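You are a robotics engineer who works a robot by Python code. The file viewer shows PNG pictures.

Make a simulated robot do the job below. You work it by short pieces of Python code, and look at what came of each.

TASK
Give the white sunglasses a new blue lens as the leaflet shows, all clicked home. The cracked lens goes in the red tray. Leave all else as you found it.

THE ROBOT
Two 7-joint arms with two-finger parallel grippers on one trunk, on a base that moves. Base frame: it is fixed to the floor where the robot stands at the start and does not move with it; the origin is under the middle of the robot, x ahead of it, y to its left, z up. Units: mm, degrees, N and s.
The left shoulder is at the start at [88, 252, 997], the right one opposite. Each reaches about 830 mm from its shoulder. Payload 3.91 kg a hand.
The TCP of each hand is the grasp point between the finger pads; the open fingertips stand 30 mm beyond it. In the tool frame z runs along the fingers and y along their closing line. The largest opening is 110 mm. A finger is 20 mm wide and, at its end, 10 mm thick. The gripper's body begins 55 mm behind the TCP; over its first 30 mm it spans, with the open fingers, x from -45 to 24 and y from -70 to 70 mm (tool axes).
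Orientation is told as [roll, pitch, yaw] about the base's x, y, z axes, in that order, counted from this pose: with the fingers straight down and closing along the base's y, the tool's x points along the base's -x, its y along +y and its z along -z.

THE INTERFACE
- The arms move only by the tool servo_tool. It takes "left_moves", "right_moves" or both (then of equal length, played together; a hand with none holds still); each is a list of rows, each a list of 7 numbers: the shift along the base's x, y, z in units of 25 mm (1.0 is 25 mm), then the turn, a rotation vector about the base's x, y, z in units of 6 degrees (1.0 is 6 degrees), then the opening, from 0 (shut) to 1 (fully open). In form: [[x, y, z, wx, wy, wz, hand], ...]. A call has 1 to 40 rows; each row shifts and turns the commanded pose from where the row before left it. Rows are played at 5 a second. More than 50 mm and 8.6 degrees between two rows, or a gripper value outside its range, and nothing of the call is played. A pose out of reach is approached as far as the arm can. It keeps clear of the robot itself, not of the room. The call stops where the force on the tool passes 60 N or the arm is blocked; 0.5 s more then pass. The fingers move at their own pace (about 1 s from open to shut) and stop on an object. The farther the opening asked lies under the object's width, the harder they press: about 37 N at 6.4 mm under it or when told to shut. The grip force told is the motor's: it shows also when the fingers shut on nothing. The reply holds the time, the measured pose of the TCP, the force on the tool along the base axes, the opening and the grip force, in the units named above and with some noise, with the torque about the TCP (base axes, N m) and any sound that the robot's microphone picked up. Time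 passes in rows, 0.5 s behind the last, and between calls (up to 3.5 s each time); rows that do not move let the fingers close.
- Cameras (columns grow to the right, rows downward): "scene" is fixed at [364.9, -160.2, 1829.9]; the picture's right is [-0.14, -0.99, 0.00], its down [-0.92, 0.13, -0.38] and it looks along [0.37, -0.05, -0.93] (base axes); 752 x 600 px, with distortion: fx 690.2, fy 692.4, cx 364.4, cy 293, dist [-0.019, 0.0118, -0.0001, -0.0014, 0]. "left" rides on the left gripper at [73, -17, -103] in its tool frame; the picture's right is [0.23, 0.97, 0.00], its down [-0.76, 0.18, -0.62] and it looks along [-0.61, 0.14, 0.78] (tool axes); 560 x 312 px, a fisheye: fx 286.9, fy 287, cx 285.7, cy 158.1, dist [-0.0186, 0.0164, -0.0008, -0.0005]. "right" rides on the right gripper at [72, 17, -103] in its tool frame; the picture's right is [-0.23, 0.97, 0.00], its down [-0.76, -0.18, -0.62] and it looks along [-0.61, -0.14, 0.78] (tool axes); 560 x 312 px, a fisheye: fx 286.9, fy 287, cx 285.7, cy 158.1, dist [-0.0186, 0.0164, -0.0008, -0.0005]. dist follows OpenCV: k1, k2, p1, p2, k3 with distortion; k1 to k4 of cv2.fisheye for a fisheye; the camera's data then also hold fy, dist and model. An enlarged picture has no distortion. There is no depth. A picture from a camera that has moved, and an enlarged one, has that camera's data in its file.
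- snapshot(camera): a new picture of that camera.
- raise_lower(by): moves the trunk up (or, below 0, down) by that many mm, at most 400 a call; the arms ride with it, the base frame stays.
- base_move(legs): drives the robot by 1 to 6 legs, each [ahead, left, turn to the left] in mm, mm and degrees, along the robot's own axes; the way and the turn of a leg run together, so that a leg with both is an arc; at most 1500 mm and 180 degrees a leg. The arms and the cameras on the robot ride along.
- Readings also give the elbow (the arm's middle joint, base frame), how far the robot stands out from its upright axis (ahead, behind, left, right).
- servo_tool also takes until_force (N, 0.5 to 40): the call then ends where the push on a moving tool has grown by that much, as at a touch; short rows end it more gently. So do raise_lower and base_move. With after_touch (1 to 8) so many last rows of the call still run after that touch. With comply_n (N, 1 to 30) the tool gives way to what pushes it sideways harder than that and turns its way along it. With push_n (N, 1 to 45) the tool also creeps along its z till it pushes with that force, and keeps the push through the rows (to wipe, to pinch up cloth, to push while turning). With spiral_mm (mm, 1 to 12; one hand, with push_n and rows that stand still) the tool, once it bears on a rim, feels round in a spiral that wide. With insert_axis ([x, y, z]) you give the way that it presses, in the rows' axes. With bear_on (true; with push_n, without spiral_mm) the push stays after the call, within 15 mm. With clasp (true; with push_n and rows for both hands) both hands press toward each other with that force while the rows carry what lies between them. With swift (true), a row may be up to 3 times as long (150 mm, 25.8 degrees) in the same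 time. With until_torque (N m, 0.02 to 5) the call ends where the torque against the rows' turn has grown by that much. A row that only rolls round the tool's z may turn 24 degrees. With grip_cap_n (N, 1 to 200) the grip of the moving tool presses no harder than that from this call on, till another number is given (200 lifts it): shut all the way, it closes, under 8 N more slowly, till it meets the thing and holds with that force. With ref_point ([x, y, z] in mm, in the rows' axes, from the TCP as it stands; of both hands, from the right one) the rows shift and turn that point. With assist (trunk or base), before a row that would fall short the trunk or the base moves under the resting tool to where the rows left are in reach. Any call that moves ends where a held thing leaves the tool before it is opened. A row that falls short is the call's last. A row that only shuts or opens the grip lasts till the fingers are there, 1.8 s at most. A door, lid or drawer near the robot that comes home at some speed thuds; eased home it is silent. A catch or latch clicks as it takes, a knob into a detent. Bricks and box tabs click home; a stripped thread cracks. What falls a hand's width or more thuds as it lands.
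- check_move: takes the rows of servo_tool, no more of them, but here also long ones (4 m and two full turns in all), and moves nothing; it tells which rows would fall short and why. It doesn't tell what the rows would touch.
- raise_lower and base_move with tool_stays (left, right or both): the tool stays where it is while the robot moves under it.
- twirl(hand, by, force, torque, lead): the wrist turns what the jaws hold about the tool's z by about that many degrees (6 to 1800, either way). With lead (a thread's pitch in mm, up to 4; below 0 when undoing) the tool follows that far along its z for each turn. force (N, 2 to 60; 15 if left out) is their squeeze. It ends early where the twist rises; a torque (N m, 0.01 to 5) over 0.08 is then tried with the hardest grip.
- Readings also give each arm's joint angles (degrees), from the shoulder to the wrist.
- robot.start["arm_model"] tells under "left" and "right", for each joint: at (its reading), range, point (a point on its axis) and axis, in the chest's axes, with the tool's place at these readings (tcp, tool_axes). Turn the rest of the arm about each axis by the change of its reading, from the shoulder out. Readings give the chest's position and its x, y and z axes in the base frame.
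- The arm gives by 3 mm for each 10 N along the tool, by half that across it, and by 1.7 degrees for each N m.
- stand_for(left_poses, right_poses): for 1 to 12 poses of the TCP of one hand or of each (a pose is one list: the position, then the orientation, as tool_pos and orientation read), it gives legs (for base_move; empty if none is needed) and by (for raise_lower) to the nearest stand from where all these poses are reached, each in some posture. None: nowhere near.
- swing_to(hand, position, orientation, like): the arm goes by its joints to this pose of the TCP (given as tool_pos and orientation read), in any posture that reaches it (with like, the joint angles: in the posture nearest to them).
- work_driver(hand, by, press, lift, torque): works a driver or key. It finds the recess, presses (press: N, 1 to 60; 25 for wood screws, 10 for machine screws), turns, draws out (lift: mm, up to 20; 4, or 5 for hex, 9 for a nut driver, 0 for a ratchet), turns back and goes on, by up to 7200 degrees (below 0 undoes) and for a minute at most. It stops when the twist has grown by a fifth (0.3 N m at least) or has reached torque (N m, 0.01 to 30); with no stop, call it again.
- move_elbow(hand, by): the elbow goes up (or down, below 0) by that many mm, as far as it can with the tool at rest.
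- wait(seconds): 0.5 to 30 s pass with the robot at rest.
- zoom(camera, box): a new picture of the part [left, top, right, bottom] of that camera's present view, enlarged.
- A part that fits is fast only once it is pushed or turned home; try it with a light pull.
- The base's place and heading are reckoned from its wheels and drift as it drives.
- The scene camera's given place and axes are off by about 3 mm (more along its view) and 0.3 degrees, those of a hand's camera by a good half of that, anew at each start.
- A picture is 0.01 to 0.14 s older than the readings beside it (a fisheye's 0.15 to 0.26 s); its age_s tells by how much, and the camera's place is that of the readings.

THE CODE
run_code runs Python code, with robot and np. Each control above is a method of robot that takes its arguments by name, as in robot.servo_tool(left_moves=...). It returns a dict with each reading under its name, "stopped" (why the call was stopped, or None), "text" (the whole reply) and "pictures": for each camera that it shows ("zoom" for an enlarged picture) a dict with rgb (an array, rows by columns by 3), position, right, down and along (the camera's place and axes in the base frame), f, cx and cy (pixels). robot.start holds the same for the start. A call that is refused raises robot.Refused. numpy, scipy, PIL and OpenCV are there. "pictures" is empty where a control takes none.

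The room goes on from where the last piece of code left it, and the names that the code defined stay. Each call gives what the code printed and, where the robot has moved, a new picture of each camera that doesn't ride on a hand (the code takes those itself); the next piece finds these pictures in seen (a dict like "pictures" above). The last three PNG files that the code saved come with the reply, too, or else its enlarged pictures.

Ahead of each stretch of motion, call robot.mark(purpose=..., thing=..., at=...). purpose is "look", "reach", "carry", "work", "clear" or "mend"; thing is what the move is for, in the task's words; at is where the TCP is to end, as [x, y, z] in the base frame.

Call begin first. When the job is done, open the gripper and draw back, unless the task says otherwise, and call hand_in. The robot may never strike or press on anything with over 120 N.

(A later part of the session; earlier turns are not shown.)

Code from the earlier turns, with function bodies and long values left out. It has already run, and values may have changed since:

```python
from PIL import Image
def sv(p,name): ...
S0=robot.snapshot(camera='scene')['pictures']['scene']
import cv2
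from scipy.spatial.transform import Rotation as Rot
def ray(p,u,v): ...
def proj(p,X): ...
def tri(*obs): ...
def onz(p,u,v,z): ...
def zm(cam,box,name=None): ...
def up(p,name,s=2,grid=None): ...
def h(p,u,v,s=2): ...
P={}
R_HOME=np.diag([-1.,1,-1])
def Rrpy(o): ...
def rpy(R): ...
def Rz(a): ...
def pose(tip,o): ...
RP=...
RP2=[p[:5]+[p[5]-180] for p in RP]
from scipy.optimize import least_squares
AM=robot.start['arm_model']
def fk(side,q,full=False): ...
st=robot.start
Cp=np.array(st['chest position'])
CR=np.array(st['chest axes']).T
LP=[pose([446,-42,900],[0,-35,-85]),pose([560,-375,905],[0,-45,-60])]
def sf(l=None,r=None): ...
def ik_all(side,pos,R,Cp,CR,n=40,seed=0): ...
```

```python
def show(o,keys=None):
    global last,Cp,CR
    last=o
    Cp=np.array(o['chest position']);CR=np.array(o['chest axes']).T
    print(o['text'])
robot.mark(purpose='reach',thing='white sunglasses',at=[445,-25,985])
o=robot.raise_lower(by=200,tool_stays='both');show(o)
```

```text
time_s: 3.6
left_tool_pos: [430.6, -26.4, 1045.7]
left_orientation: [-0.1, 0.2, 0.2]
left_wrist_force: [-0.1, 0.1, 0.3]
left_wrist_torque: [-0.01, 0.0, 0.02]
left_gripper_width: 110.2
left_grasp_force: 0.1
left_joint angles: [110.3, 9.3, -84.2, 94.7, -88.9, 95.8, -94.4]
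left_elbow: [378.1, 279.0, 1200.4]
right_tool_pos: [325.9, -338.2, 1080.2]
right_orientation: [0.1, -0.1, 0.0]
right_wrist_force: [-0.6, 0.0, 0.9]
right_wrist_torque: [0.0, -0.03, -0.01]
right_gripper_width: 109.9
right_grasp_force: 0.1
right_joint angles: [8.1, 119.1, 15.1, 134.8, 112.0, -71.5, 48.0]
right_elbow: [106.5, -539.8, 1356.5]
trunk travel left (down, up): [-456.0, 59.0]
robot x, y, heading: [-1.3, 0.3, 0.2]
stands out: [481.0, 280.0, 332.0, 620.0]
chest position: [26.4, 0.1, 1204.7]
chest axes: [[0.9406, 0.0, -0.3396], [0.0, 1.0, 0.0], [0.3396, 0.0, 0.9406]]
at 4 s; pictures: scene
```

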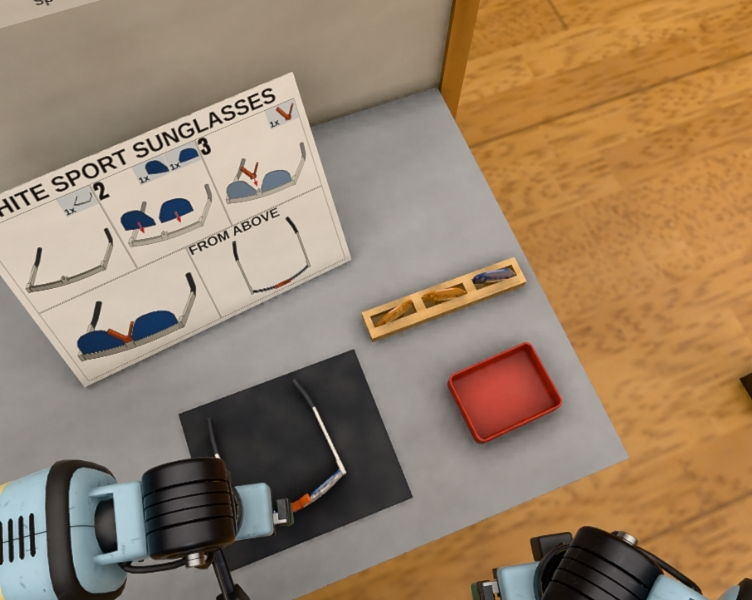

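```python
def tob(p,b):
    R=Rz(b[2]);pos=R.T@(np.array(p[:3])-np.array([b[0],b[1],0]));return [float(x) for x in list(pos)+list(rpy(R.T@Rrpy(p[3:])))]
for b in [(40,-140,12),(60,-140,12),(80,-150,12),(100,-160,12),(70,-150,18),(70,-190,15)]:
    print(b,[sf(r=[tob(p,b)]) for p in RP],[sf(l=[tob(p,b)]) for p in LP])
```

```text
(40, -140, 12) [([[0.0, 0.0, 15.0]], 0.0), ([], 0.0), ([[75.0, 0.0, 0.0]], -100.0), ([[75.0, -75.0, 0.0]], 0.0), ([[75.0, -75.0, 0.0]], 0.0)] [([], 0.0), ([[75.0, -75.0, 0.0]], 0.0)]
(60, -140, 12) [([[0.0, 0.0, 15.0]], 0.0), ([], 0.0), ([[75.0, 0.0, 0.0]], 0.0), ([[75.0, 0.0, 0.0]], 0.0), ([[75.0, -75.0, 0.0]], 0.0)] [([], 0.0), ([[75.0, -75.0, 0.0]], 0.0)]
(80, -150, 12) [([[75.0, 0.0, 0.0]], 0.0), ([], 0.0), ([[75.0, 0.0, 0.0]], 0.0), ([[75.0, 0.0, 0.0]], 0.0), ([[75.0, 0.0, 0.0]], 0.0)] [([], 0.0), ([[75.0, 0.0, 0.0]], 0.0)]
(100, -160, 12) [([[75.0, 0.0, 0.0]], 0.0), ([], 0.0), ([], -100.0), ([[75.0, 0.0, 0.0]], 0.0), ([[75.0, 0.0, 0.0]], 0.0)] [([], 0.0), ([], -100.0)]
(70, -150, 18) [([[75.0, 0.0, 0.0]], 0.0), ([], 0.0), ([[75.0, 0.0, 0.0]], 0.0), ([[75.0, 0.0, 0.0]], 0.0), ([[0.0, 0.0, 15.0]], 0.0)] [([], 0.0), ([[75.0, -75.0, 0.0]], 0.0)]
(70, -190, 15) [([[75.0, 0.0, 0.0]], 0.0), ([], -100.0), ([[75.0, 0.0, 0.0]], 0.0), ([[75.0, 0.0, 0.0]], 0.0), ([[75.0, -75.0, 0.0]], 0.0)] [([], 0.0), ([], -100.0)]
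at 4 s; pictures: scene
```

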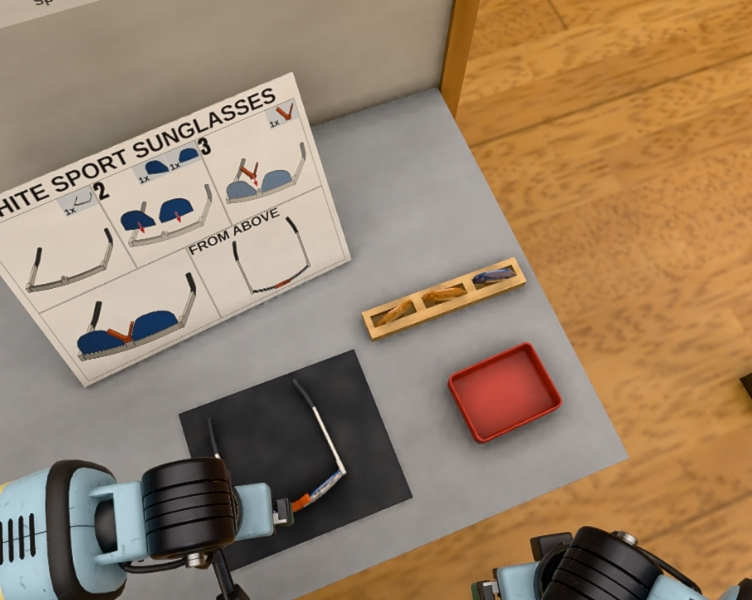

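```python
def cur(side,o=None):
    o=o or last
    return np.array(o[side+'_tool_pos'],float),Rrpy(o[side+'_orientation'])
def longrow(p0,R0,p1,R1,g=1):
    return [float(x) for x in list((np.array(p1)-p0)/25)+list(np.degrees(Rot.from_matrix(R1@R0.T).as_rotvec())/6)]+[g]
for b in [(60,-140,12),(90,-160,12)]:
    Cb=Rz(b[2])@Cp+np.array([b[0],b[1],0]);CRb=Rz(b[2])@CR
    for side,p in (('right',RP[0]),('right',RP[2]),('right',RP[4]),('left',LP[0]),('left',LP[1])):
        print(b,side,np.round(p))
        for m,q,el in ik_all(side,p[:3],Rrpy(p[3:]),Cb,CRb,14)[:2]: print('  ',round(m),np.round(q),np.round(el))
    p=tob(RP[2],b);print(robot.check_move(right_moves=[longrow(*cur('right'),p[:3],Rrpy(p[3:]))])['text'])
    p=tob(LP[1],b);print(robot.check_move(left_moves=[longrow(*cur('left'),p[:3],Rrpy(p[3:]))])['text'])
```

```text
(60, -140, 12) right [454. -90. 927.   0.   0. 108.]
   21 [ 92.  20. -85. 109.  74. -94.  -9.] [ 476. -398. 1101.]
   9 [  80.   18.  -72.  109.   65. -106.  -13.] [ 453. -390. 1045.]
(60, -140, 12) right [ 737. -400.  935.    0.    0.   87.]
   27 [  96.   42.  -77.   60. -101.   88.  121.] [ 453. -520. 1141.]
   19 [ 86.  39. -56.  60.  65. -96. -61.] [ 449. -509. 1104.]
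(60, -140, 12) right [446. -50. 935.   0.   0.  95.]
   11 [  85.   12.  -76.  104.   68. -104.    3.] [ 462. -352. 1064.]
   8 [  81.   11.  -72.  104.   64. -107.    1.] [ 453. -348. 1046.]
(60, -140, 12) left [445. -25. 925.   0. -35. -85.]
   24 [ 54.  22. -42. 113.  66. -91. -35.] [220. 262. 949.]
   22 [  66.   31.  -58.  113. -105.   78.  150.] [ 240.  309. 1001.]
(60, -140, 12) left [ 549. -357.  926.    0.  -45.  -60.]
   0 [  78.  -20.  -77.   64. -133.   52. -172.] [ 337.   31. 1045.]
every row is in reach
left hand would fall short: row 1 (row 1: the arm would meet the robot's body; short by 9.0 mm and 2.0 degrees; the last pose is in reach with the trunk moved by -50.0 mm; with assist the robot looks for a place from which the rows are in reach)
(90, -160, 12) right [454. -90. 927.   0.   0. 108.]
   34 [ 114.   13. -109.  110.   88.  -72.    1.] [ 520. -376. 1214.]
   21 [ 93.  16. -87. 110.  74. -94.  -3.] [ 508. -394. 1105.]
(90, -160, 12) right [ 737. -400.  935.    0.    0.   87.]
   19 [ 85.  43. -59.  71.  69. -96. -53.] [ 468. -550. 1103.]
   11 [  77.   38.  -43.   71.   57. -104.  -56.] [ 464. -532. 1068.]
(90, -160, 12) right [446. -50. 935.   0.   0.  95.]
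   24 [ 127.    1. -120.  105.  101.  -58.   13.] [ 499. -311. 1281.]
   17 [ 90.   9. -83. 105.  72. -98.  10.] [ 500. -352. 1090.]
(90, -160, 12) left [445. -25. 925.   0. -35. -85.]
   24 [  54.   31.  -46.  120. -109.   86.  148.] [231. 285. 966.]
   23 [ 49.  26. -39. 120.  67. -92. -34.] [222. 259. 942.]
(90, -160, 12) left [ 549. -357.  926.    0.  -45.  -60.]
   10 [ 91. -13. -95.  76.  53. -44.  28.] [ 396.   54. 1093.]
   6 [ 68. -17. -69.  76.  36. -61.   6.] [341.  27. 998.]
every row is in reach
every row is in reach
at 4 s; pictures: scene
```

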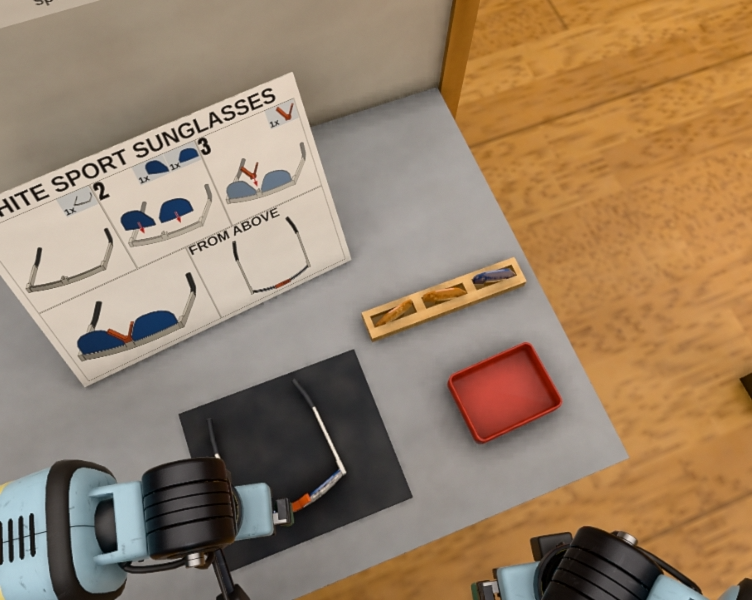

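```python
R1=robot.snapshot(camera='right')['pictures']['right'];up(R1,'a.png')
for uv in [(120,110),(262,27),(10,305),(50,215),(2,60),(100,2),(280,2),(500,2)]: print(uv,onz(R1,*uv,0),onz(R1,*uv,450))
print(onz(S0,742,380,0),onz(S0,742,380,450))
zm('right',[0,60,180,312],'b.png');zm('scene',[600,300,752,600],'c.png')
```

```text
(120, 110) [  660.35 -1312.19     0.  ] [ 505.39 -935.34  450.  ]
(262, 27) [ 480.63 -476.64    0.  ] [ 394.07 -417.79  450.  ]
(10, 305) [  5212.25 -10938.57      0.  ] [ 3324.93 -6898.1    450.  ]
(50, 215) [ 1331.76 -2761.59     0.  ] [  921.28 -1833.12   450.  ]
(2, 60) [   46.8  -2036.55     0.  ] [  125.35 -1384.02   450.  ]
(100, 2) [  111.34 -1146.53     0.  ] [ 165.33 -832.73  450.  ]
(280, 2) [ 394.31 -380.22    0.  ] [ 340.6  -358.06  450.  ]
(500, 2) [486.97 650.51   0.  ] [398.   280.39 450.  ]
[  703.24 -1251.58    -0.  ] [ 620.04 -983.19  450.  ]
at 4 s; pictures: a.png, b.png, c.png
```

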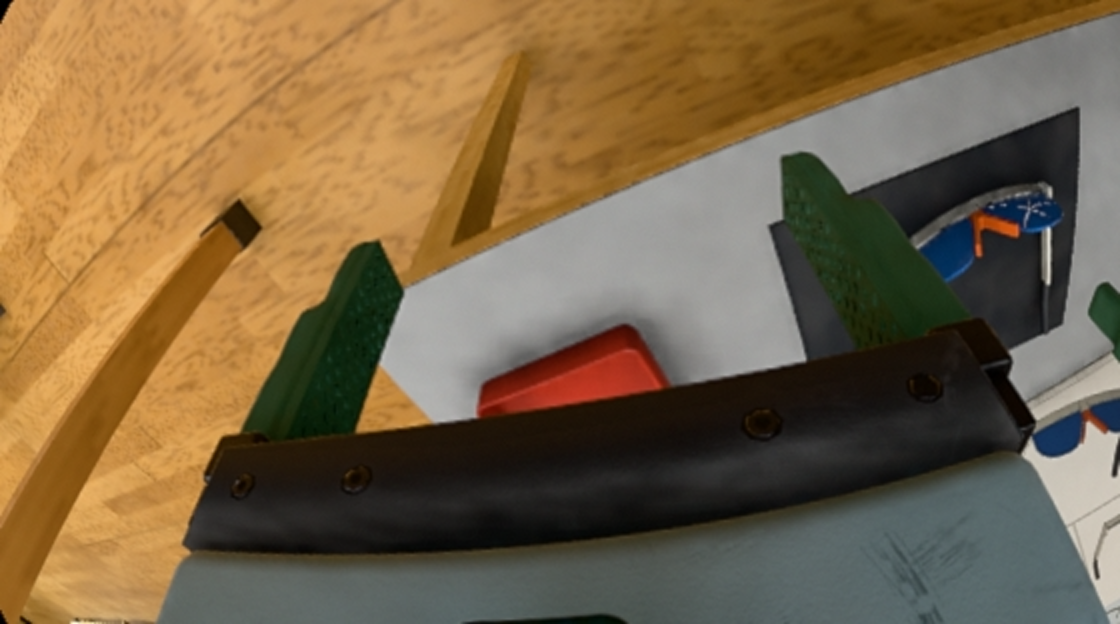

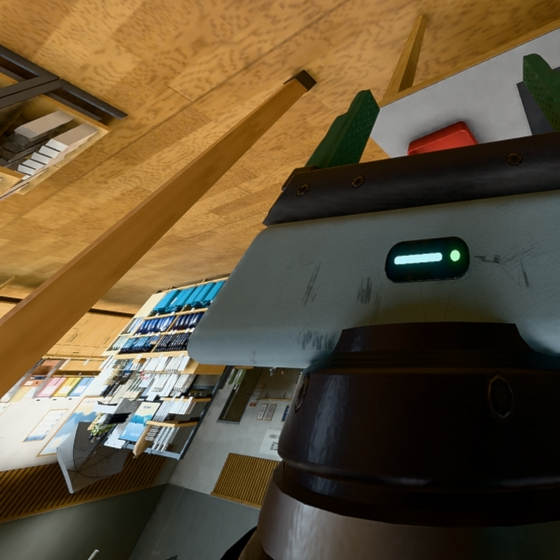

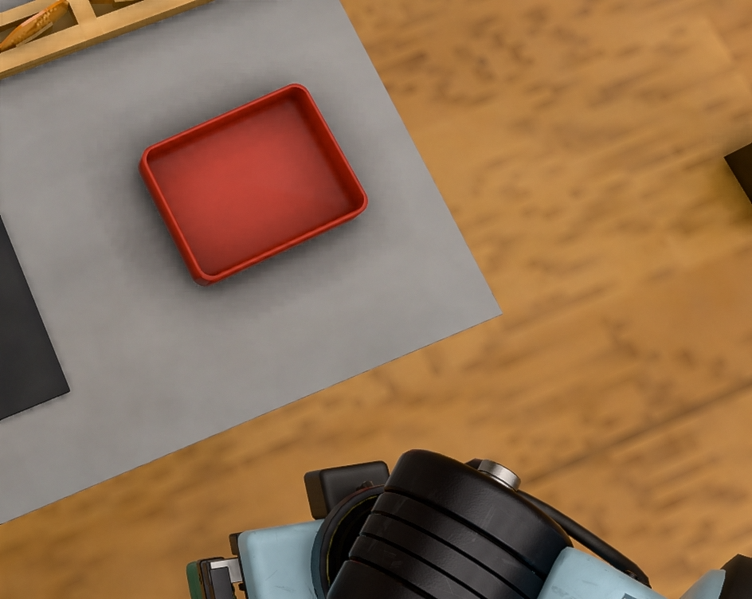

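```python
Z=zm('right',[120,0,440,20],'a.png');print(Z['f'],Z['cx'],Z['cy'])
Z2=zm('left',[120,0,440,20],'b.png');print(Z2['f'],Z2['cx'],Z2['cy'])
```

```text
391.2 292.7 522.0
391.2 292.7 522.0
at 4 s; pictures: a.png, b.png
```

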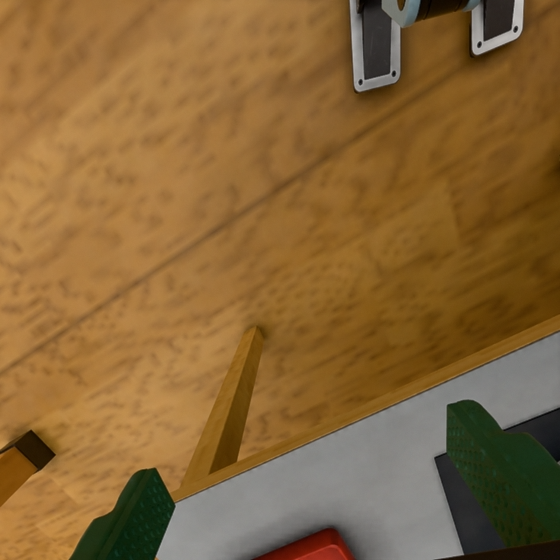

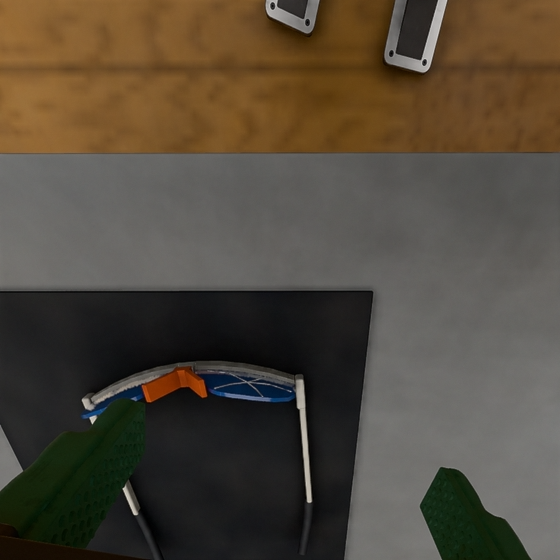

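```python
robot.mark(purpose='reach',thing='white sunglasses',at=[445,-25,985])
o=robot.base_move(legs=[[82,-168,11]],tool_stays='left');show(o)
```

```text
time_s: 8.0
left_tool_pos: [430.9, -24.8, 1046.5]
left_orientation: [0.0, 0.1, 0.1]
left_wrist_force: [-0.5, 0.1, 0.3]
left_wrist_torque: [-0.03, -0.01, -0.01]
left_gripper_width: 110.2
left_grasp_force: 0.1
left_joint angles: [109.0, 26.3, -81.9, 122.2, -86.3, 96.9, -94.5]
left_elbow: [375.3, 275.8, 1197.9]
right_tool_pos: [479.7, -428.0, 1081.5]
right_orientation: [0.0, 0.0, 10.8]
right_wrist_force: [0.3, 0.1, 0.1]
right_wrist_torque: [0.02, 0.0, 0.04]
right_gripper_width: 109.9
right_grasp_force: 0.0
right_joint angles: [8.2, 119.1, 15.1, 134.8, 112.1, -71.6, 48.0]
right_elbow: [307.3, -666.6, 1358.4]
trunk travel left (down, up): [-455.0, 60.0]
robot x, y, heading: [96.5, -160.3, 10.8]
stands out: [425.0, 280.0, 435.0, 620.0]
chest position: [122.5, -150.8, 1204.4]
chest axes: [[0.9237, 0.1765, -0.3399], [-0.1877, 0.9822, 0.0], [0.3339, 0.0638, 0.9404]]
at 8 s; pictures: scene
```

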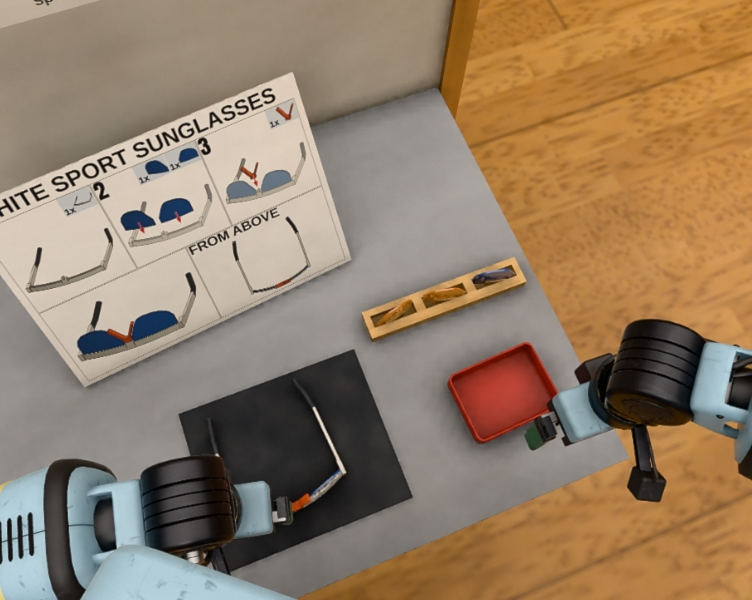

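```python
R2=robot.snapshot(camera='right')['pictures']['right'];up(R2,'a.png')
L2=robot.snapshot(camera='left')['pictures']['left']
def zat(cam,X,half,name=None,s=2,base=None):
    b=base or robot.snapshot(camera=cam)['pictures'][cam]
    u,v=proj(b,X)[0];H,W=b['rgb'].shape[:2]
    hv=min(half,v,H-v);hu=min(half,u,W-u)
    z=zm(cam,[u-hu,v-hv,u+hu,v+hv])
    if name: up(z,name,s)
    return z
def ov(p,name,pts=(),lines=(),s=2,col=(255,255,0)):
    im=cv2.resize(p['rgb'],None,fx=s,fy=s,interpolation=cv2.INTER_CUBIC).copy()
    for l in lines:
        c=col
        if isinstance(l,tuple): l,c=l
        uv=(proj(p,l)+.5)*s-.5
        cv2.polylines(im,[np.clip(np.round(uv*16),-1e6,1e6).astype(np.int32)],False,c,1,cv2.LINE_AA,4)
    for X in pts:
        uv=(proj(p,X)[0]+.5)*s-.5
        if np.abs(uv).max()<1e4: cv2.circle(im,tuple(int(x) for x in np.round(uv*16)),48,(0,255,0),1,cv2.LINE_AA,4)
    Image.fromarray(im).save(name)
ZL3=zat('left',[448,-62,905],60);ov(ZL3,'b.png',P.values())
print(proj(R2,[455,-90,900]))
ZR3=zat('right',[455,-90,900],45);ov(ZR3,'c.png',P.values())
```

```text
[[541.98  45.  ]]
at 8 s; pictures: a.png, b.png, c.png
```

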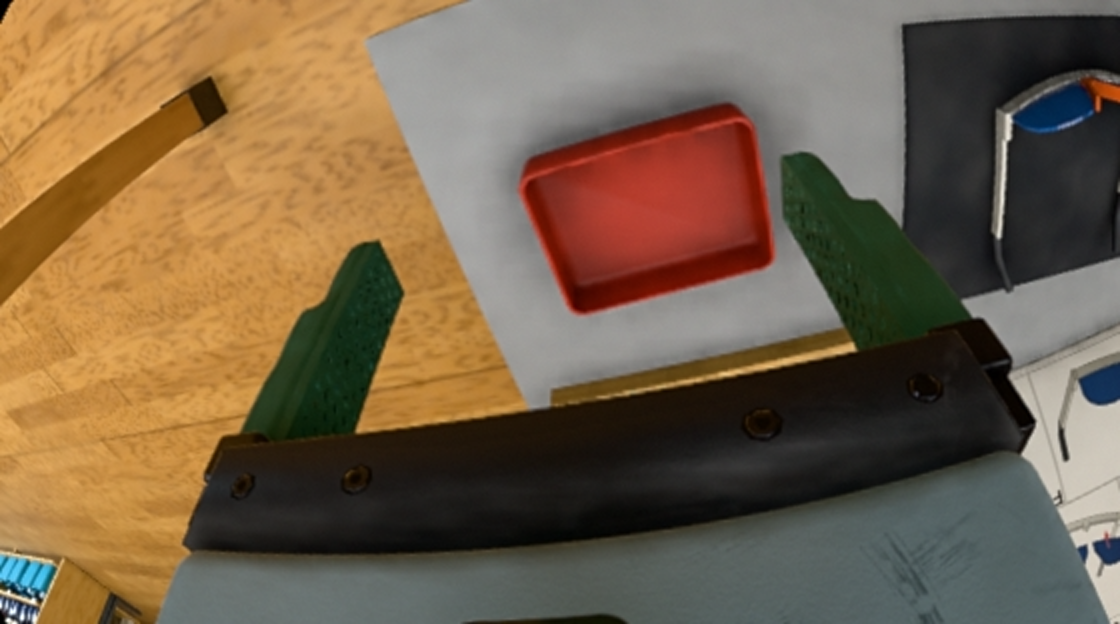

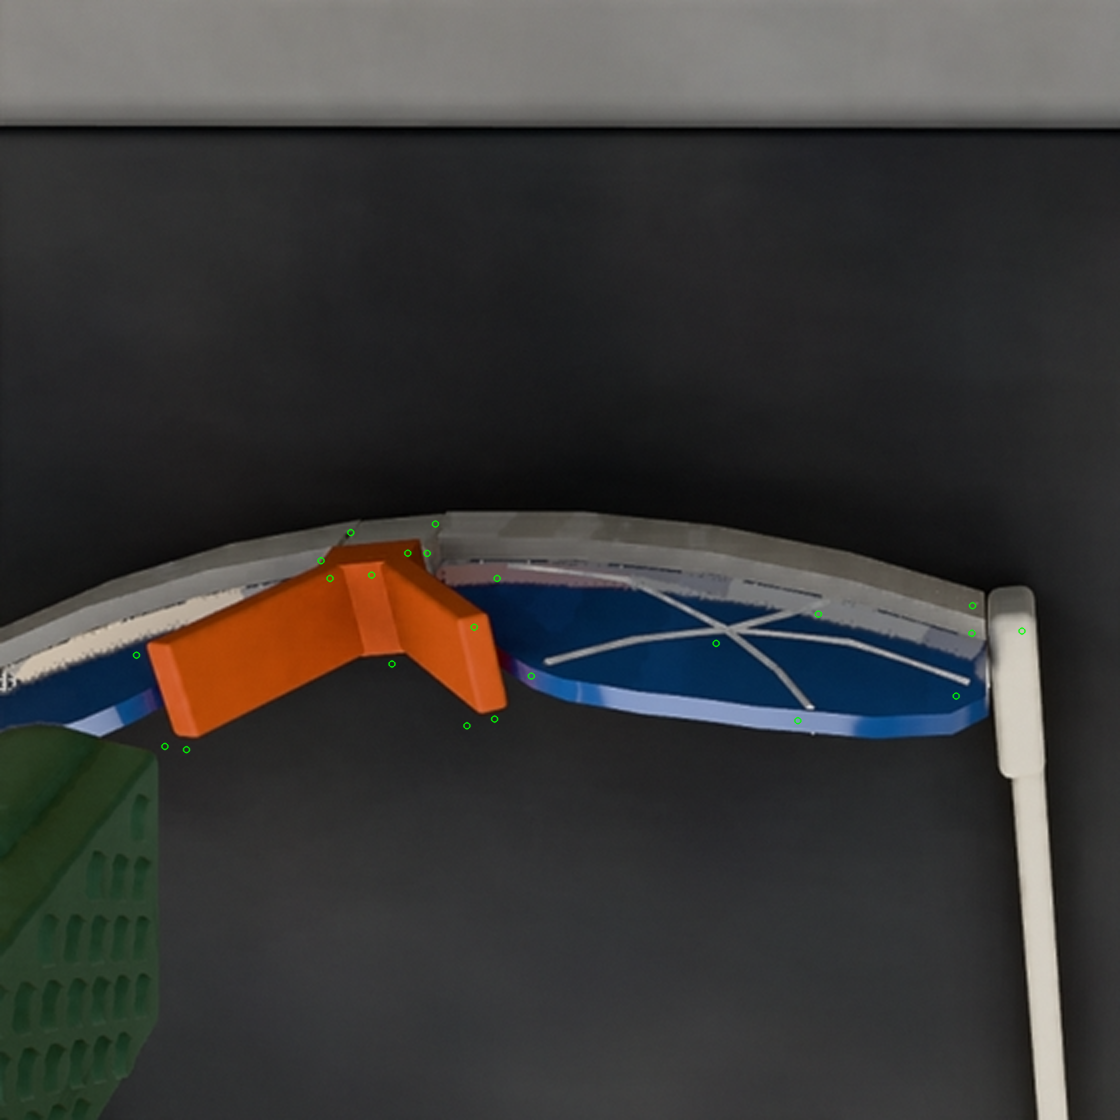

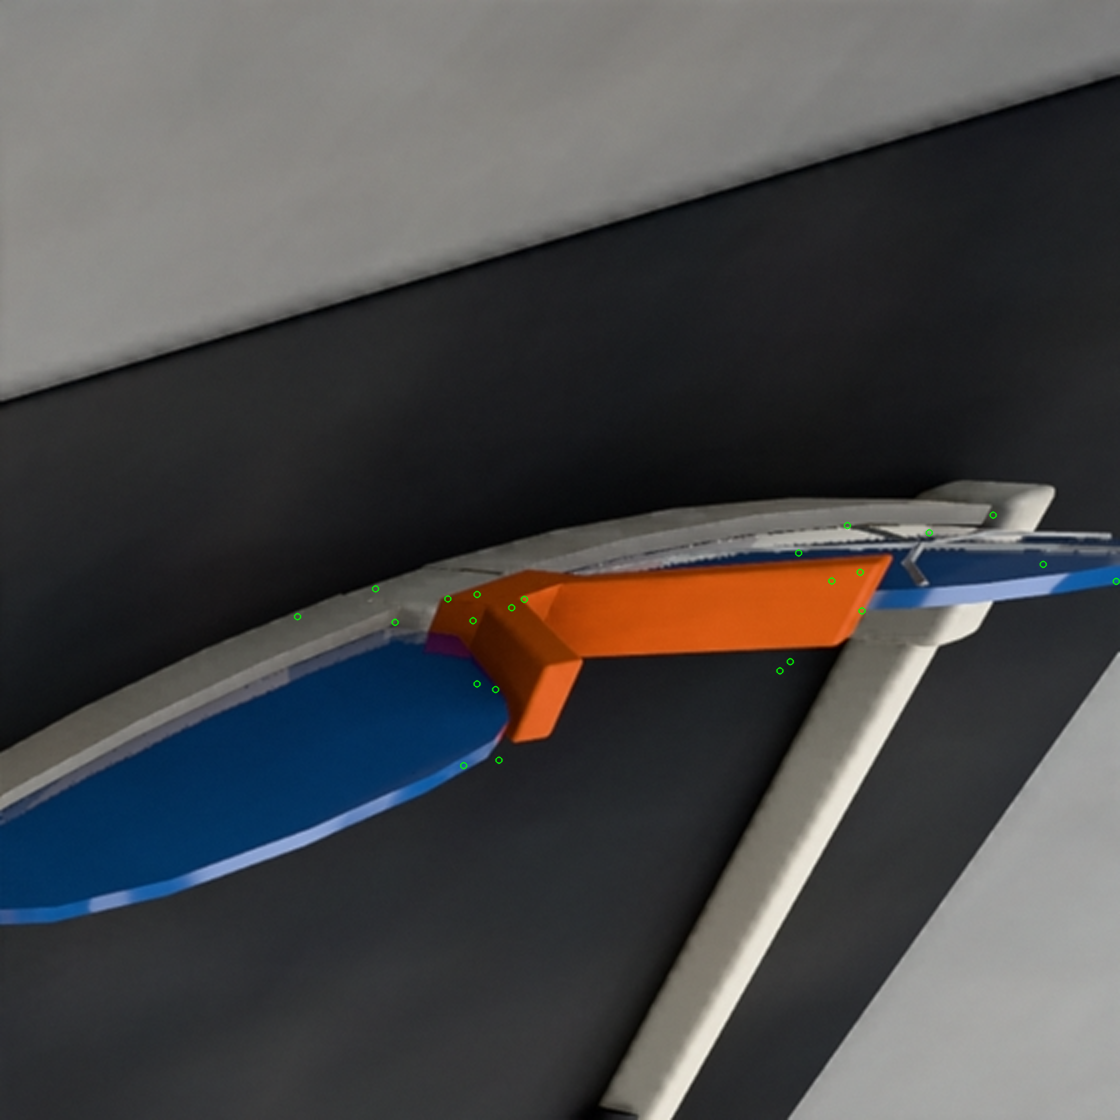

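```python
for i in range(3):
    o=robot.snapshot(camera='right');print(o['pictures']['right']['position'],[k for k in o.keys()][:8])
class GF:
    def __init__(s,o,hd): s.o=np.array(o,float);s.hd=hd
    def __call__(s,u,v,z): return s.o+Rz(s.hd)@np.array([u,v,z],float)
    def w(s,A): return s.o+np.array(A,float)@Rz(s.hd).T
    def inv(s,X): return (np.array(X)-s.o)@Rz(s.hd)
G0=GF([454.45,-90.2,880.7],17.9)
for k in P: print(k,G0.inv(P[k]))
G=GF(G0.o+[-1.8,1.2,0],17.9)
def tp(tip,o):
    R=Rrpy(o);return np.array(tip)-30*R[:,2],R
for tilt,lat in [(45,33),(45,38),(50,33),(40,38)]:
    Lg=tp(G(4.3,lat,21.5),[0,-tilt,17.9-16-90]);Lpre=(Lg[0]+G(8,30,45)-G.o,Lg[1])
    Rg=tp(G(0,0,18),[0,0,107.9]);Rpre=(Rg[0]+G(0,-10,50)-G.o,Rg[1])
    lm=[longrow(*cur('left'),*Lpre,.25),longrow(*Lpre,*Lg,.25),[0]*7,[0]*7]
    rm=[longrow(*cur('right'),*Rpre,.27),[0]*6+[.27],longrow(*Rpre,*Rg,.27),[0,0,2,0,0,0,.09]]
    print(tilt,lat,robot.check_move(left_moves=lm,right_moves=rm)['text'])
```

```text
[ 404.4 -424.  1184.1] ['stopped', 'text', 'taken', 'pictures']
[ 404.4 -424.  1184.1] ['stopped', 'text', 'taken', 'pictures']
[ 404.4 -424.  1184.1] ['stopped', 'text', 'taken', 'pictures']
crack c [ 3.97 40.62 26.89]
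crack 1 [-0.72 14.13 12.33]
crack 2 [ 0.41 23.02 43.32]
crack 3 [ 6.92 50.61 44.61]
crack 4 [12.88 66.89 24.63]
crack 5 [ 6.86 50.87 10.66]
nose base FL [-4.96  5.02 14.49]
nose base FR [-5.01 -5.06 14.8 ]
nose crotch FL [-5.02  2.47 21.94]
nose crotch FR [-5.08 -2.22 22.16]
nose crotch BL [ 5.03  2.26 21.88]
tipL F out [-4.93 17.99 42.77]
tipL B out [ 4.84 18.02 42.83]
tipL B in [ 4.75 15.33 44.45]
tipR F out [ -4.96 -17.99  43.08]
tipR B out [  4.86 -18.01  43.23]
tipR B in [  4.89 -15.24  44.61]
bar bottom in L [-4.09  5.2   0.27]
bar bottom in R [-4.05 -5.06  0.79]
bar bottom out L [10.84 68.92 -0.23]
bar top out L [10.96 68.84  9.44]
bar top in L [-3.49  6.02  9.95]
hinge top out F [10.82 74.85 10.5 ]
45 33 left hand would fall short: row 1, 2, 3, 4 (row 1: joint 7 at its end (1 is at the shoulder); short by 22.0 mm and 26.0 degrees; another posture of the arm reaches the last pose; with assist the robot looks for a place from which the rows are in reach)
right hand would fall short: row 1, 2, 3, 4 (row 1: joint 1, 2 at its end (1 is at the shoulder); short by 96.0 mm and 27.0 degrees; the last pose is in reach with the trunk moved by -200.0 mm; with assist the robot looks for a place from which the rows are in reach)
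45 38 left hand would fall short: row 1, 2, 3, 4 (row 1: joint 7 at its end (1 is at the shoulder); short by 22.0 mm and 26.0 degrees; another posture of the arm reaches the last pose; with assist the robot looks for a place from which the rows are in reach)
right hand would fall short: row 1, 2, 3, 4 (row 1: joint 1, 2 at its end (1 is at the shoulder); short by 96.0 mm and 27.0 degrees; the last pose is in reach with the trunk moved by -200.0 mm; with assist the robot looks for a place from which the rows are in reach)
50 33 left hand would fall short: row 1, 2, 3, 4 (row 1: joint 7 at its end (1 is at the shoulder); short by 24.0 mm and 29.0 degrees; another posture of the arm reaches the last pose; with assist the robot looks for a place from which the rows are in reach)
right hand would fall short: row 1, 2, 3, 4 (row 1: joint 1, 2 at its end (1 is at the shoulder); short by 96.0 mm and 27.0 degrees; the last pose is in reach with the trunk moved by -200.0 mm; with assist the robot looks for a place from which the rows are in reach)
40 38 left hand would fall short: row 1, 2, 3, 4 (row 1: joint 7 at its end (1 is at the shoulder); short by 21.0 mm and 25.0 degrees; another posture of the arm reaches the last pose; with assist the robot looks for a place from which the rows are in reach)
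right hand would fall short: row 1, 2, 3, 4 (row 1: joint 1, 2 at its end (1 is at the shoulder); short by 96.0 mm and 27.0 degrees; the last pose is in reach with the trunk moved by -200.0 mm; with assist the robot looks for a place from which the rows are in reach)
at 8 s; pictures: scene
```

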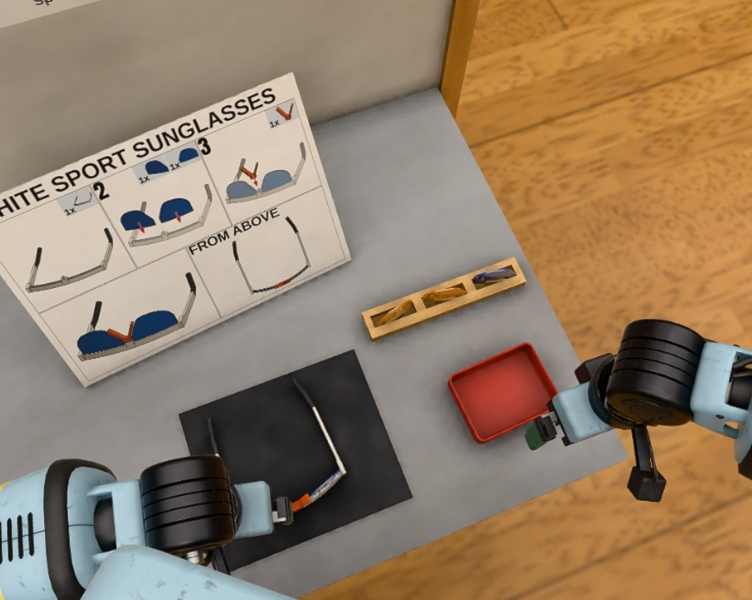

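```python
for tilt,lat in [(45,35),(50,35),(55,35),(60,35)]:
    Lg=tp(G(4.3,lat,21.5),[0,tilt,17.9-16+90]);Lpre=(Lg[0]+G(8,30,45)-G.o,Lg[1])
    lm=[longrow(*cur('left'),*Lpre,.25),longrow(*Lpre,*Lg,.25),[0,0,2,0,0,0,0]]
    print(tilt,Lg[1][:,2],robot.check_move(left_moves=lm)['text'])
    sh=np.array([60,-230,100])
    Rg=tp(G(0,0,18)+sh,[0,0,107.9]);Lg2=(Lg[0]+sh,Lg[1])
    lm=[longrow(*cur('left'),*Lpre,.25),longrow(*Lpre,*Lg2,.25),[0,0,1,0,0,0,0],[0,0,-1,0,0,0,0]]
    rm=[longrow(*cur('right'),*Rg,.27),[0]*6+[.27],[0]*7,[0,0,1.5,0,0,0,0]]
    print('   proxy',robot.check_move(left_moves=lm,right_moves=rm)['text'])
Rg=tp(G(0,0,18),[0,0,107.9]);Rpre=(Rg[0]+G(0,-10,55)-G.o,Rg[1])
sol=ik_all('right',*Rpre,Cp,CR,30)
for m,q,el in sol[:8]: print(round(m),np.round(q),np.round(el))
q0=np.array(last['right_joint angles']);q1=sol[0][1]
for t in np.linspace(0,1,9):
    tc,Rt,pp=fk('right',q0+(q1-q0)*t,True);print(np.round(Cp+CR@tc),np.round(rpy(CR@Rt)),np.round(Cp+CR@pp[3]))
```

```text
45 [ 0.02 -0.71 -0.71] every row is in reach
   proxy every row is in reach
50 [ 0.03 -0.77 -0.64] every row is in reach
   proxy every row is in reach
55 [ 0.03 -0.82 -0.57] every row is in reach
   proxy every row is in reach
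60 [ 0.03 -0.87 -0.5 ] every row is in reach
   proxy every row is in reach
11 [  92.   15.  -77.  114.   77. -104.   -2.] [ 509. -394. 1104.]
10 [  92.   15.  -76.  114.   77. -105.   -2.] [ 508. -394. 1101.]
7 [  88.   14.  -73.  114.   75. -108.   -3.] [ 503. -390. 1085.]
5 [ 159.  -11. -142.  114.  -34.   31.  149.] [ 398. -269. 1425.]
4 [  86.   14.  -71.  114.   73. -111.   -4.] [ 498. -387. 1073.]
3 [  85.   13.  -69.  114.   72. -112.   -4.] [ 496. -385. 1067.]
1 [ 162.  -16. -146.  114.  -20.   28.  137.] [ 376. -248. 1432.]
0 [  82.   12.  -67.  114.   70. -115.   -5.] [ 490. -381. 1055.]
[ 480. -427. 1081.] [-0. -0. 11.] [ 303. -665. 1357.]
[ 488. -456. 1061.] [ 7. -1. 10.] [ 279. -702. 1291.]
[ 493. -456. 1029.] [14. -2. 13.] [ 277. -716. 1216.]
[ 499. -425.  995.] [20. -3. 21.] [ 298. -706. 1145.]
[ 505. -367.  971.] [24. -5. 33.] [ 337. -673. 1087.]
[ 504. -295.  961.] [24. -9. 49.] [ 389. -619. 1053.]
[ 495. -220.  963.] [ 19. -11.  67.] [ 441. -552. 1045.]
[ 477. -152.  973.] [10. -9. 88.] [ 484. -475. 1064.]
[456. -99. 984.] [  0.   0. 108.] [ 509. -394. 1104.]
at 8 s; pictures: scene
```

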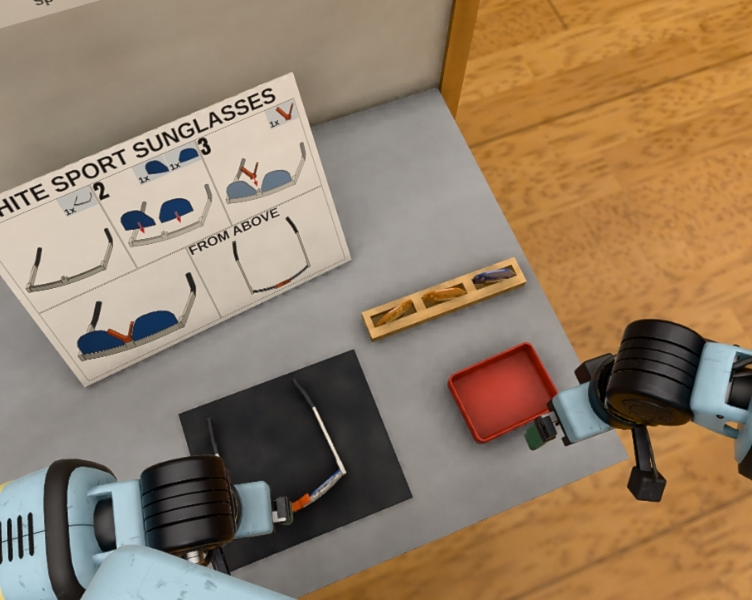

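```python
for tilt,lat in [(0,35),(20,35),(30,35),(35,35),(40,35)]:
    Lg=tp(G(4.3,lat,21.5),[0,tilt,17.9-16+90]);Lpre=(Lg[0]+G(8,30,45)-G.o,Lg[1])
    sh=np.array([60,-230,100])
    Rg=tp(G(0,0,18)+sh,[0,0,107.9]);Lg2=(Lg[0]+sh,Lg[1])
    lm=[longrow(*cur('left'),*Lpre,.25),longrow(*Lpre,*Lg2,.25),[0,0,1,0,0,0,0],[0,0,-1,0,0,0,0]]
    rm=[longrow(*cur('right'),*Rg,.27),[0]*6+[.27],[0]*7,[0,0,1.5,0,0,0,0]]
    print(tilt,'proxy',robot.check_move(left_moves=lm,right_moves=rm)['text'])
def ik_el(side,pos,R,q0,elz):
    lim=np.array(AM[side]['range']);pc=CR.T@(np.array(pos)-Cp);Rc=CR.T@R
    def f(q):
        t,Rt,pp=fk(side,q,True);return np.r_[(t-pc),Rot.from_matrix(Rt@Rc.T).as_rotvec()*300,0.02*((Cp+CR@pp[3])[2]-elz)]
    s=least_squares(f,np.clip(q0,lim[:,0]+.1,lim[:,1]-.1),bounds=(lim[:,0],lim[:,1]));return s.x,s.cost
Rg=tp(G(0,0,18),[0,0,107.9]);Rpre=(Rg[0]+G(0,-25,80)-G.o,Rg[1])
for elz in (1150,1200,1240):
    q1,c=ik_el('right',*Rpre,sol[0][1],elz);print(elz,np.round(q1),c)
    for t in np.linspace(0,1,7):
        tc,Rt,pp=fk('right',q0+(q1-q0)*t,True);print('   ',np.round(Cp+CR@tc),np.round(rpy(CR@Rt)),np.round(Cp+CR@pp[3]))
zm('scene',[520,310,720,510],'a.png')
```

```text
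0 proxy left hand would fall short: row 2, 3, 4 (row 2: the arm would meet the other arm; short by 66.0 mm and 0.0 degrees; no clear posture reaches the last pose from here; it does with the base -71.0 mm ahead and -71.0 to the left; it does with the tool turned by [-10.0, -11.0, 0.0] degrees about the base axes; with assist the robot looks for a place from which the rows are in reach)
20 proxy left hand would fall short: row 2, 3, 4 (row 2: the arm would meet the other arm; short by 46.0 mm and 0.0 degrees; another posture of the arm reaches the last pose; with assist the robot looks for a place from which the rows are in reach)
30 proxy left hand would fall short: row 2, 3 (row 2: the arm would meet the other arm; short by 21.0 mm and 0.0 degrees; another posture of the arm reaches the last pose; with assist the robot looks for a place from which the rows are in reach)
35 proxy left hand would fall short: row 2, 3 (row 2: the arm would meet the other arm; short by 6.0 mm and 0.0 degrees; another posture of the arm reaches the last pose; with assist the robot looks for a place from which the rows are in reach)
40 proxy every row is in reach
1150 [ 101.   19.  -80.  116.   85. -100.   -1.] 2.8917951183069175e-26
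    [ 480. -427. 1081.] [-0. -0. 11.] [ 303. -665. 1357.]
    [ 489. -456. 1057.] [10. -2. 10.] [ 274. -709. 1270.]
    [ 497. -431. 1019.] [20. -4. 18.] [ 288. -713. 1175.]
    [ 505. -360.  993.] [26. -7. 33.] [ 341. -676. 1101.]
    [ 503. -265.  989.] [ 24. -12.  55.] [ 414. -605. 1070.]
    [ 484. -176.  999.] [ 14. -12.  82.] [ 482. -513. 1090.]
    [ 460. -113. 1009.] [ -0.   0. 108.] [ 519. -412. 1150.]
1200 [110.  19. -90. 116.  90. -90.  -1.] 4.948548982452274e-26
    [ 480. -427. 1081.] [-0. -0. 11.] [ 303. -665. 1357.]
    [ 490. -452. 1059.] [11. -3. 10.] [ 272. -710. 1271.]
    [ 500. -420. 1024.] [23. -5. 17.] [ 289. -713. 1177.]
    [ 508. -341. 1004.] [ 29. -10.  32.] [ 348. -675. 1109.]
    [ 501. -244. 1004.] [ 27. -16.  55.] [ 425. -604. 1089.]
    [ 477. -161. 1010.] [ 14. -14.  83.] [ 492. -513. 1125.]
    [ 460. -113. 1009.] [ -0.   0. 108.] [ 522. -415. 1200.]
1240 [118.  19. -98. 116.  95. -82.  -1.] 9.800870325688956e-24
    [ 480. -427. 1081.] [-0. -0. 11.] [ 303. -665. 1357.]
    [ 490. -448. 1059.] [13. -3.  9.] [ 271. -710. 1270.]
    [ 502. -410. 1028.] [25. -6. 16.] [ 290. -712. 1176.]
    [ 509. -324. 1013.] [ 32. -12.  32.] [ 354. -672. 1113.]
    [ 497. -224. 1016.] [ 29. -18.  55.] [ 435. -600. 1104.]
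    [ 470. -147. 1018.] [ 15. -16.  84.] [ 499. -508. 1153.]
    [ 460. -113. 1009.] [ -0.   0. 108.] [ 519. -413. 1240.]
at 8 s; pictures: scene, a.png
```

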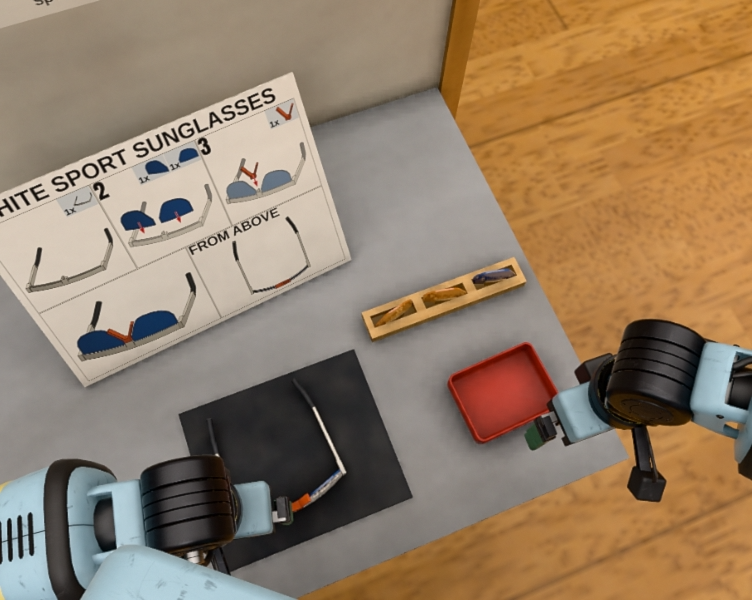

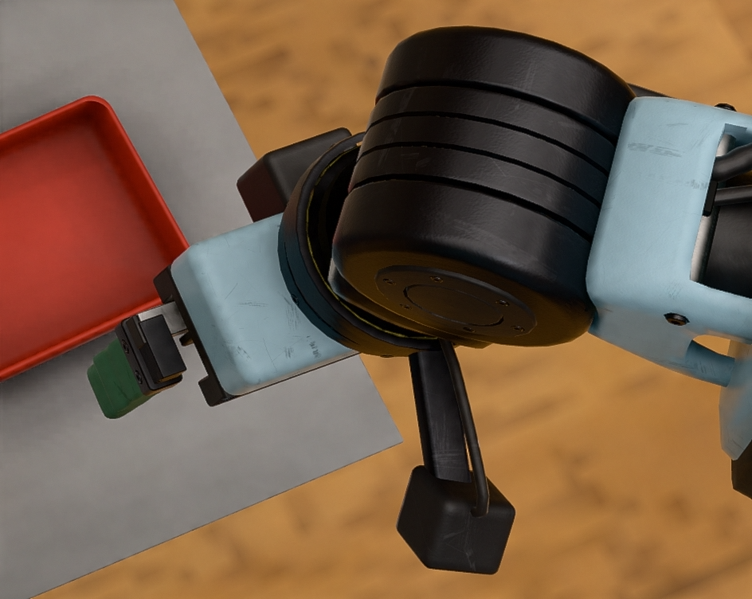

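```python
from scipy.spatial.transform import Slerp
from scipy.ndimage import gaussian_filter1d
GR={'left':1.0,'right':1.0}
def dense(side,wps,v,w,rnd):
    p0,R0=cur(side);ps=[p0]+[np.array(x[0],float) for x in wps];Rs=[R0]+[x[1] if x[1] is not None else R0 for x in wps]
    gs=[GR[side]]
    for x in wps: gs.append(x[2] if len(x)>2 and x[2] is not None else gs[-1])
    L=[max(np.linalg.norm(ps[i+1]-ps[i])/v,np.degrees(Rot.from_matrix(Rs[i+1]@Rs[i].T).magnitude())/w,1e-3) for i in range(len(wps))]
    s=np.r_[0,np.cumsum(L)];ss=np.linspace(0,s[-1],801)
    Pp=np.stack([np.interp(ss,s,np.array(ps)[:,k]) for k in range(3)],1)
    if len(wps)>1 and rnd>0:
        sig=rnd/v/s[-1]*800;ext=np.vstack([2*Pp[0]-Pp[:0:-1],Pp,2*Pp[-1]-Pp[-2::-1]]);Pp=gaussian_filter1d(ext,sig,axis=0)[800:1601]
    return s,ss,Pp,Slerp(s,Rot.from_matrix(np.array(Rs))),gs
def mkrows(left=None,right=None,v=30,w=6,rnd=12,n=None,win=None):
    D={sd:dense(sd,wp,v,w,rnd) for sd,wp in (('left',left),('right',right)) if wp}
    win=win or {}
    N=n or int(np.ceil(max(d[0][-1]/(win.get(sd,(0,1))[1]-win.get(sd,(0,1))[0]) for sd,d in D.items())))+2
    out={}
    for sd,(s,ss,Pp,sl,gs) in D.items():
        a,b=win.get(sd,(0,1));tt=np.linspace(0,1,401);vel=np.clip(np.minimum(tt,1-tt)/0.22,0.02,1);c=np.r_[0,np.cumsum(vel[1:])];c/=c[-1]
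        u=np.clip(np.interp(np.clip((np.arange(N+1)/N-a)/(b-a),0,1),tt,c)*s[-1],0,s[-1])
        pp=np.stack([np.interp(u,ss,Pp[:,k]) for k in range(3)],1);RR=sl(u).as_matrix();g=np.interp(u,s,gs)
        out[sd+'_moves']=[longrow(pp[i],RR[i],pp[i+1],RR[i+1],float(np.clip(g[i+1],0,1))) for i in range(N)]
    return out
def brief(o):
    global last,Cp,CR
    last={**last,**o};Cp=np.array(last['chest position']);CR=np.array(last['chest axes']).T
    skip=('chest axes','stands out','robot x, y','trunk travel')
    print('\n'.join(l for l in o['text'].split('\n') if not l.startswith(skip)));print('stopped:',o['stopped'])
def play(rows,check=True,**kw):
    if check:
        t=robot.check_move(**rows)['text']
        if 'every row is in reach' not in t: print('NOT PLAYED',t);return None
    o=robot.servo_tool(**rows,**kw)
    for sd in ('left','right'):
        if sd+'_moves' in rows: GR[sd]=rows[sd+'_moves'][-1][6]
    brief(o);return o
def fl(x): return [round(float(a),1) for a in x]
Lg=tp(G(4.3,35,21.5),[0,45,17.9-16+90]);Lpre=(Lg[0]+G(6,22,38)-G.o,Lg[1])
rows=mkrows(left=[(*Lpre,.26)]);print(len(rows['left_moves']),Lpre[0])
robot.mark(purpose='reach',thing='cracked lens',at=fl(Lg[0]))
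o=play(rows)
L3=robot.snapshot(camera='left')['pictures']['left'];up(L3,'a.png')
```

```text
19 [444.23 -10.39 961.41]
time_s: 12.2
left_tool_pos: [443.4, -9.2, 961.4]
left_orientation: [0.2, 45.1, 92.0]
left_wrist_force: [0.8, 0.0, 0.5]
left_wrist_torque: [-0.01, 0.02, 0.0]
left_gripper_width: 28.0
left_grasp_force: 0.0
left_joint angles: [81.2, 50.1, -75.4, 122.3, -83.9, 54.7, -37.3]
left_elbow: [255.5, 371.7, 1090.8]
right_tool_pos: [479.2, -428.1, 1081.6]
right_orientation: [0.0, -0.1, 10.8]
right_wrist_force: [-0.1, 0.3, -0.7]
right_wrist_torque: [0.01, -0.01, 0.01]
right_gripper_width: 109.9
right_grasp_force: 0.2
right_joint angles: [8.4, 119.0, 15.1, 134.8, 112.2, -71.7, 48.0]
right_elbow: [302.8, -665.8, 1357.1]
left joints allow a turn about the tool's z of: [130.0, -210.0]
chest position: [122.3, -151.0, 1203.9]
stopped: None
at 12 s; pictures: scene, a.png
```

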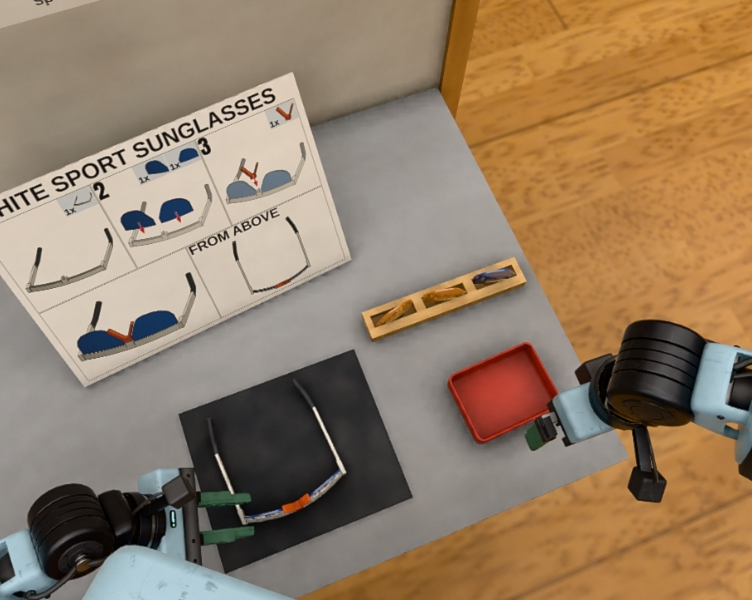

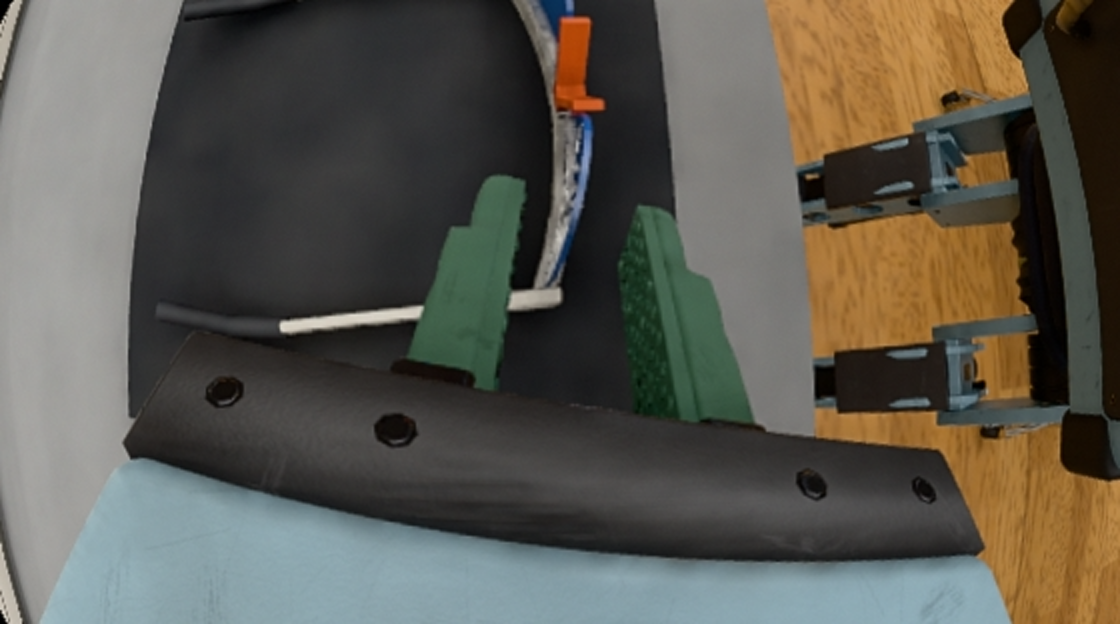

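```python
ZS1=zm('scene',[225,440,365,552])
ZSrack=zm('scene',[460,245,535,305])
q1,c=ik_el('right',*Rpre,sol[0][1],1200)
robot.mark(purpose='reach',thing='nose piece of the white sunglasses',at=fl(Rg[0]))
o=robot.swing_to(hand='right',position=fl(Rpre[0]),orientation=[0,0,107.9],like=fl(q1));brief(o)
R3=robot.snapshot(camera='right')['pictures']['right'];up(R3,'a.png')
PG={k:G0.inv(v) for k,v in P.items()}
ZL4=zat('left',G(3,28,25),85);ov(ZL4,'b.png',G.w(list(PG.values())))
ZR4=zat('right',G(3,10,25),70);ov(ZR4,'c.png',G.w(list(PG.values())))
```

```text
time_s: 16.8
left_tool_pos: [443.4, -9.3, 961.5]
left_orientation: [0.1, 45.1, 91.9]
left_wrist_force: [-0.5, 0.3, 0.5]
left_wrist_torque: [0.0, -0.01, 0.01]
left_gripper_width: 28.0
left_grasp_force: 0.0
left_joint angles: [81.2, 50.1, -75.5, 122.2, -83.9, 54.7, -37.4]
left_elbow: [255.5, 371.7, 1090.8]
right_tool_pos: [462.1, -112.7, 1009.1]
right_orientation: [-0.1, -0.1, 107.9]
right_wrist_force: [-0.2, 0.2, 0.2]
right_wrist_torque: [-0.02, 0.0, -0.05]
right_gripper_width: 109.9
right_grasp_force: 0.1
right_joint angles: [109.5, 19.5, -89.4, 115.6, 89.8, -90.5, -1.1]
right_elbow: [519.5, -416.8, 1193.0]
chest position: [122.0, -151.0, 1204.4]
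stopped: None
at 17 s; pictures: scene, a.png, b.png, c.png
```

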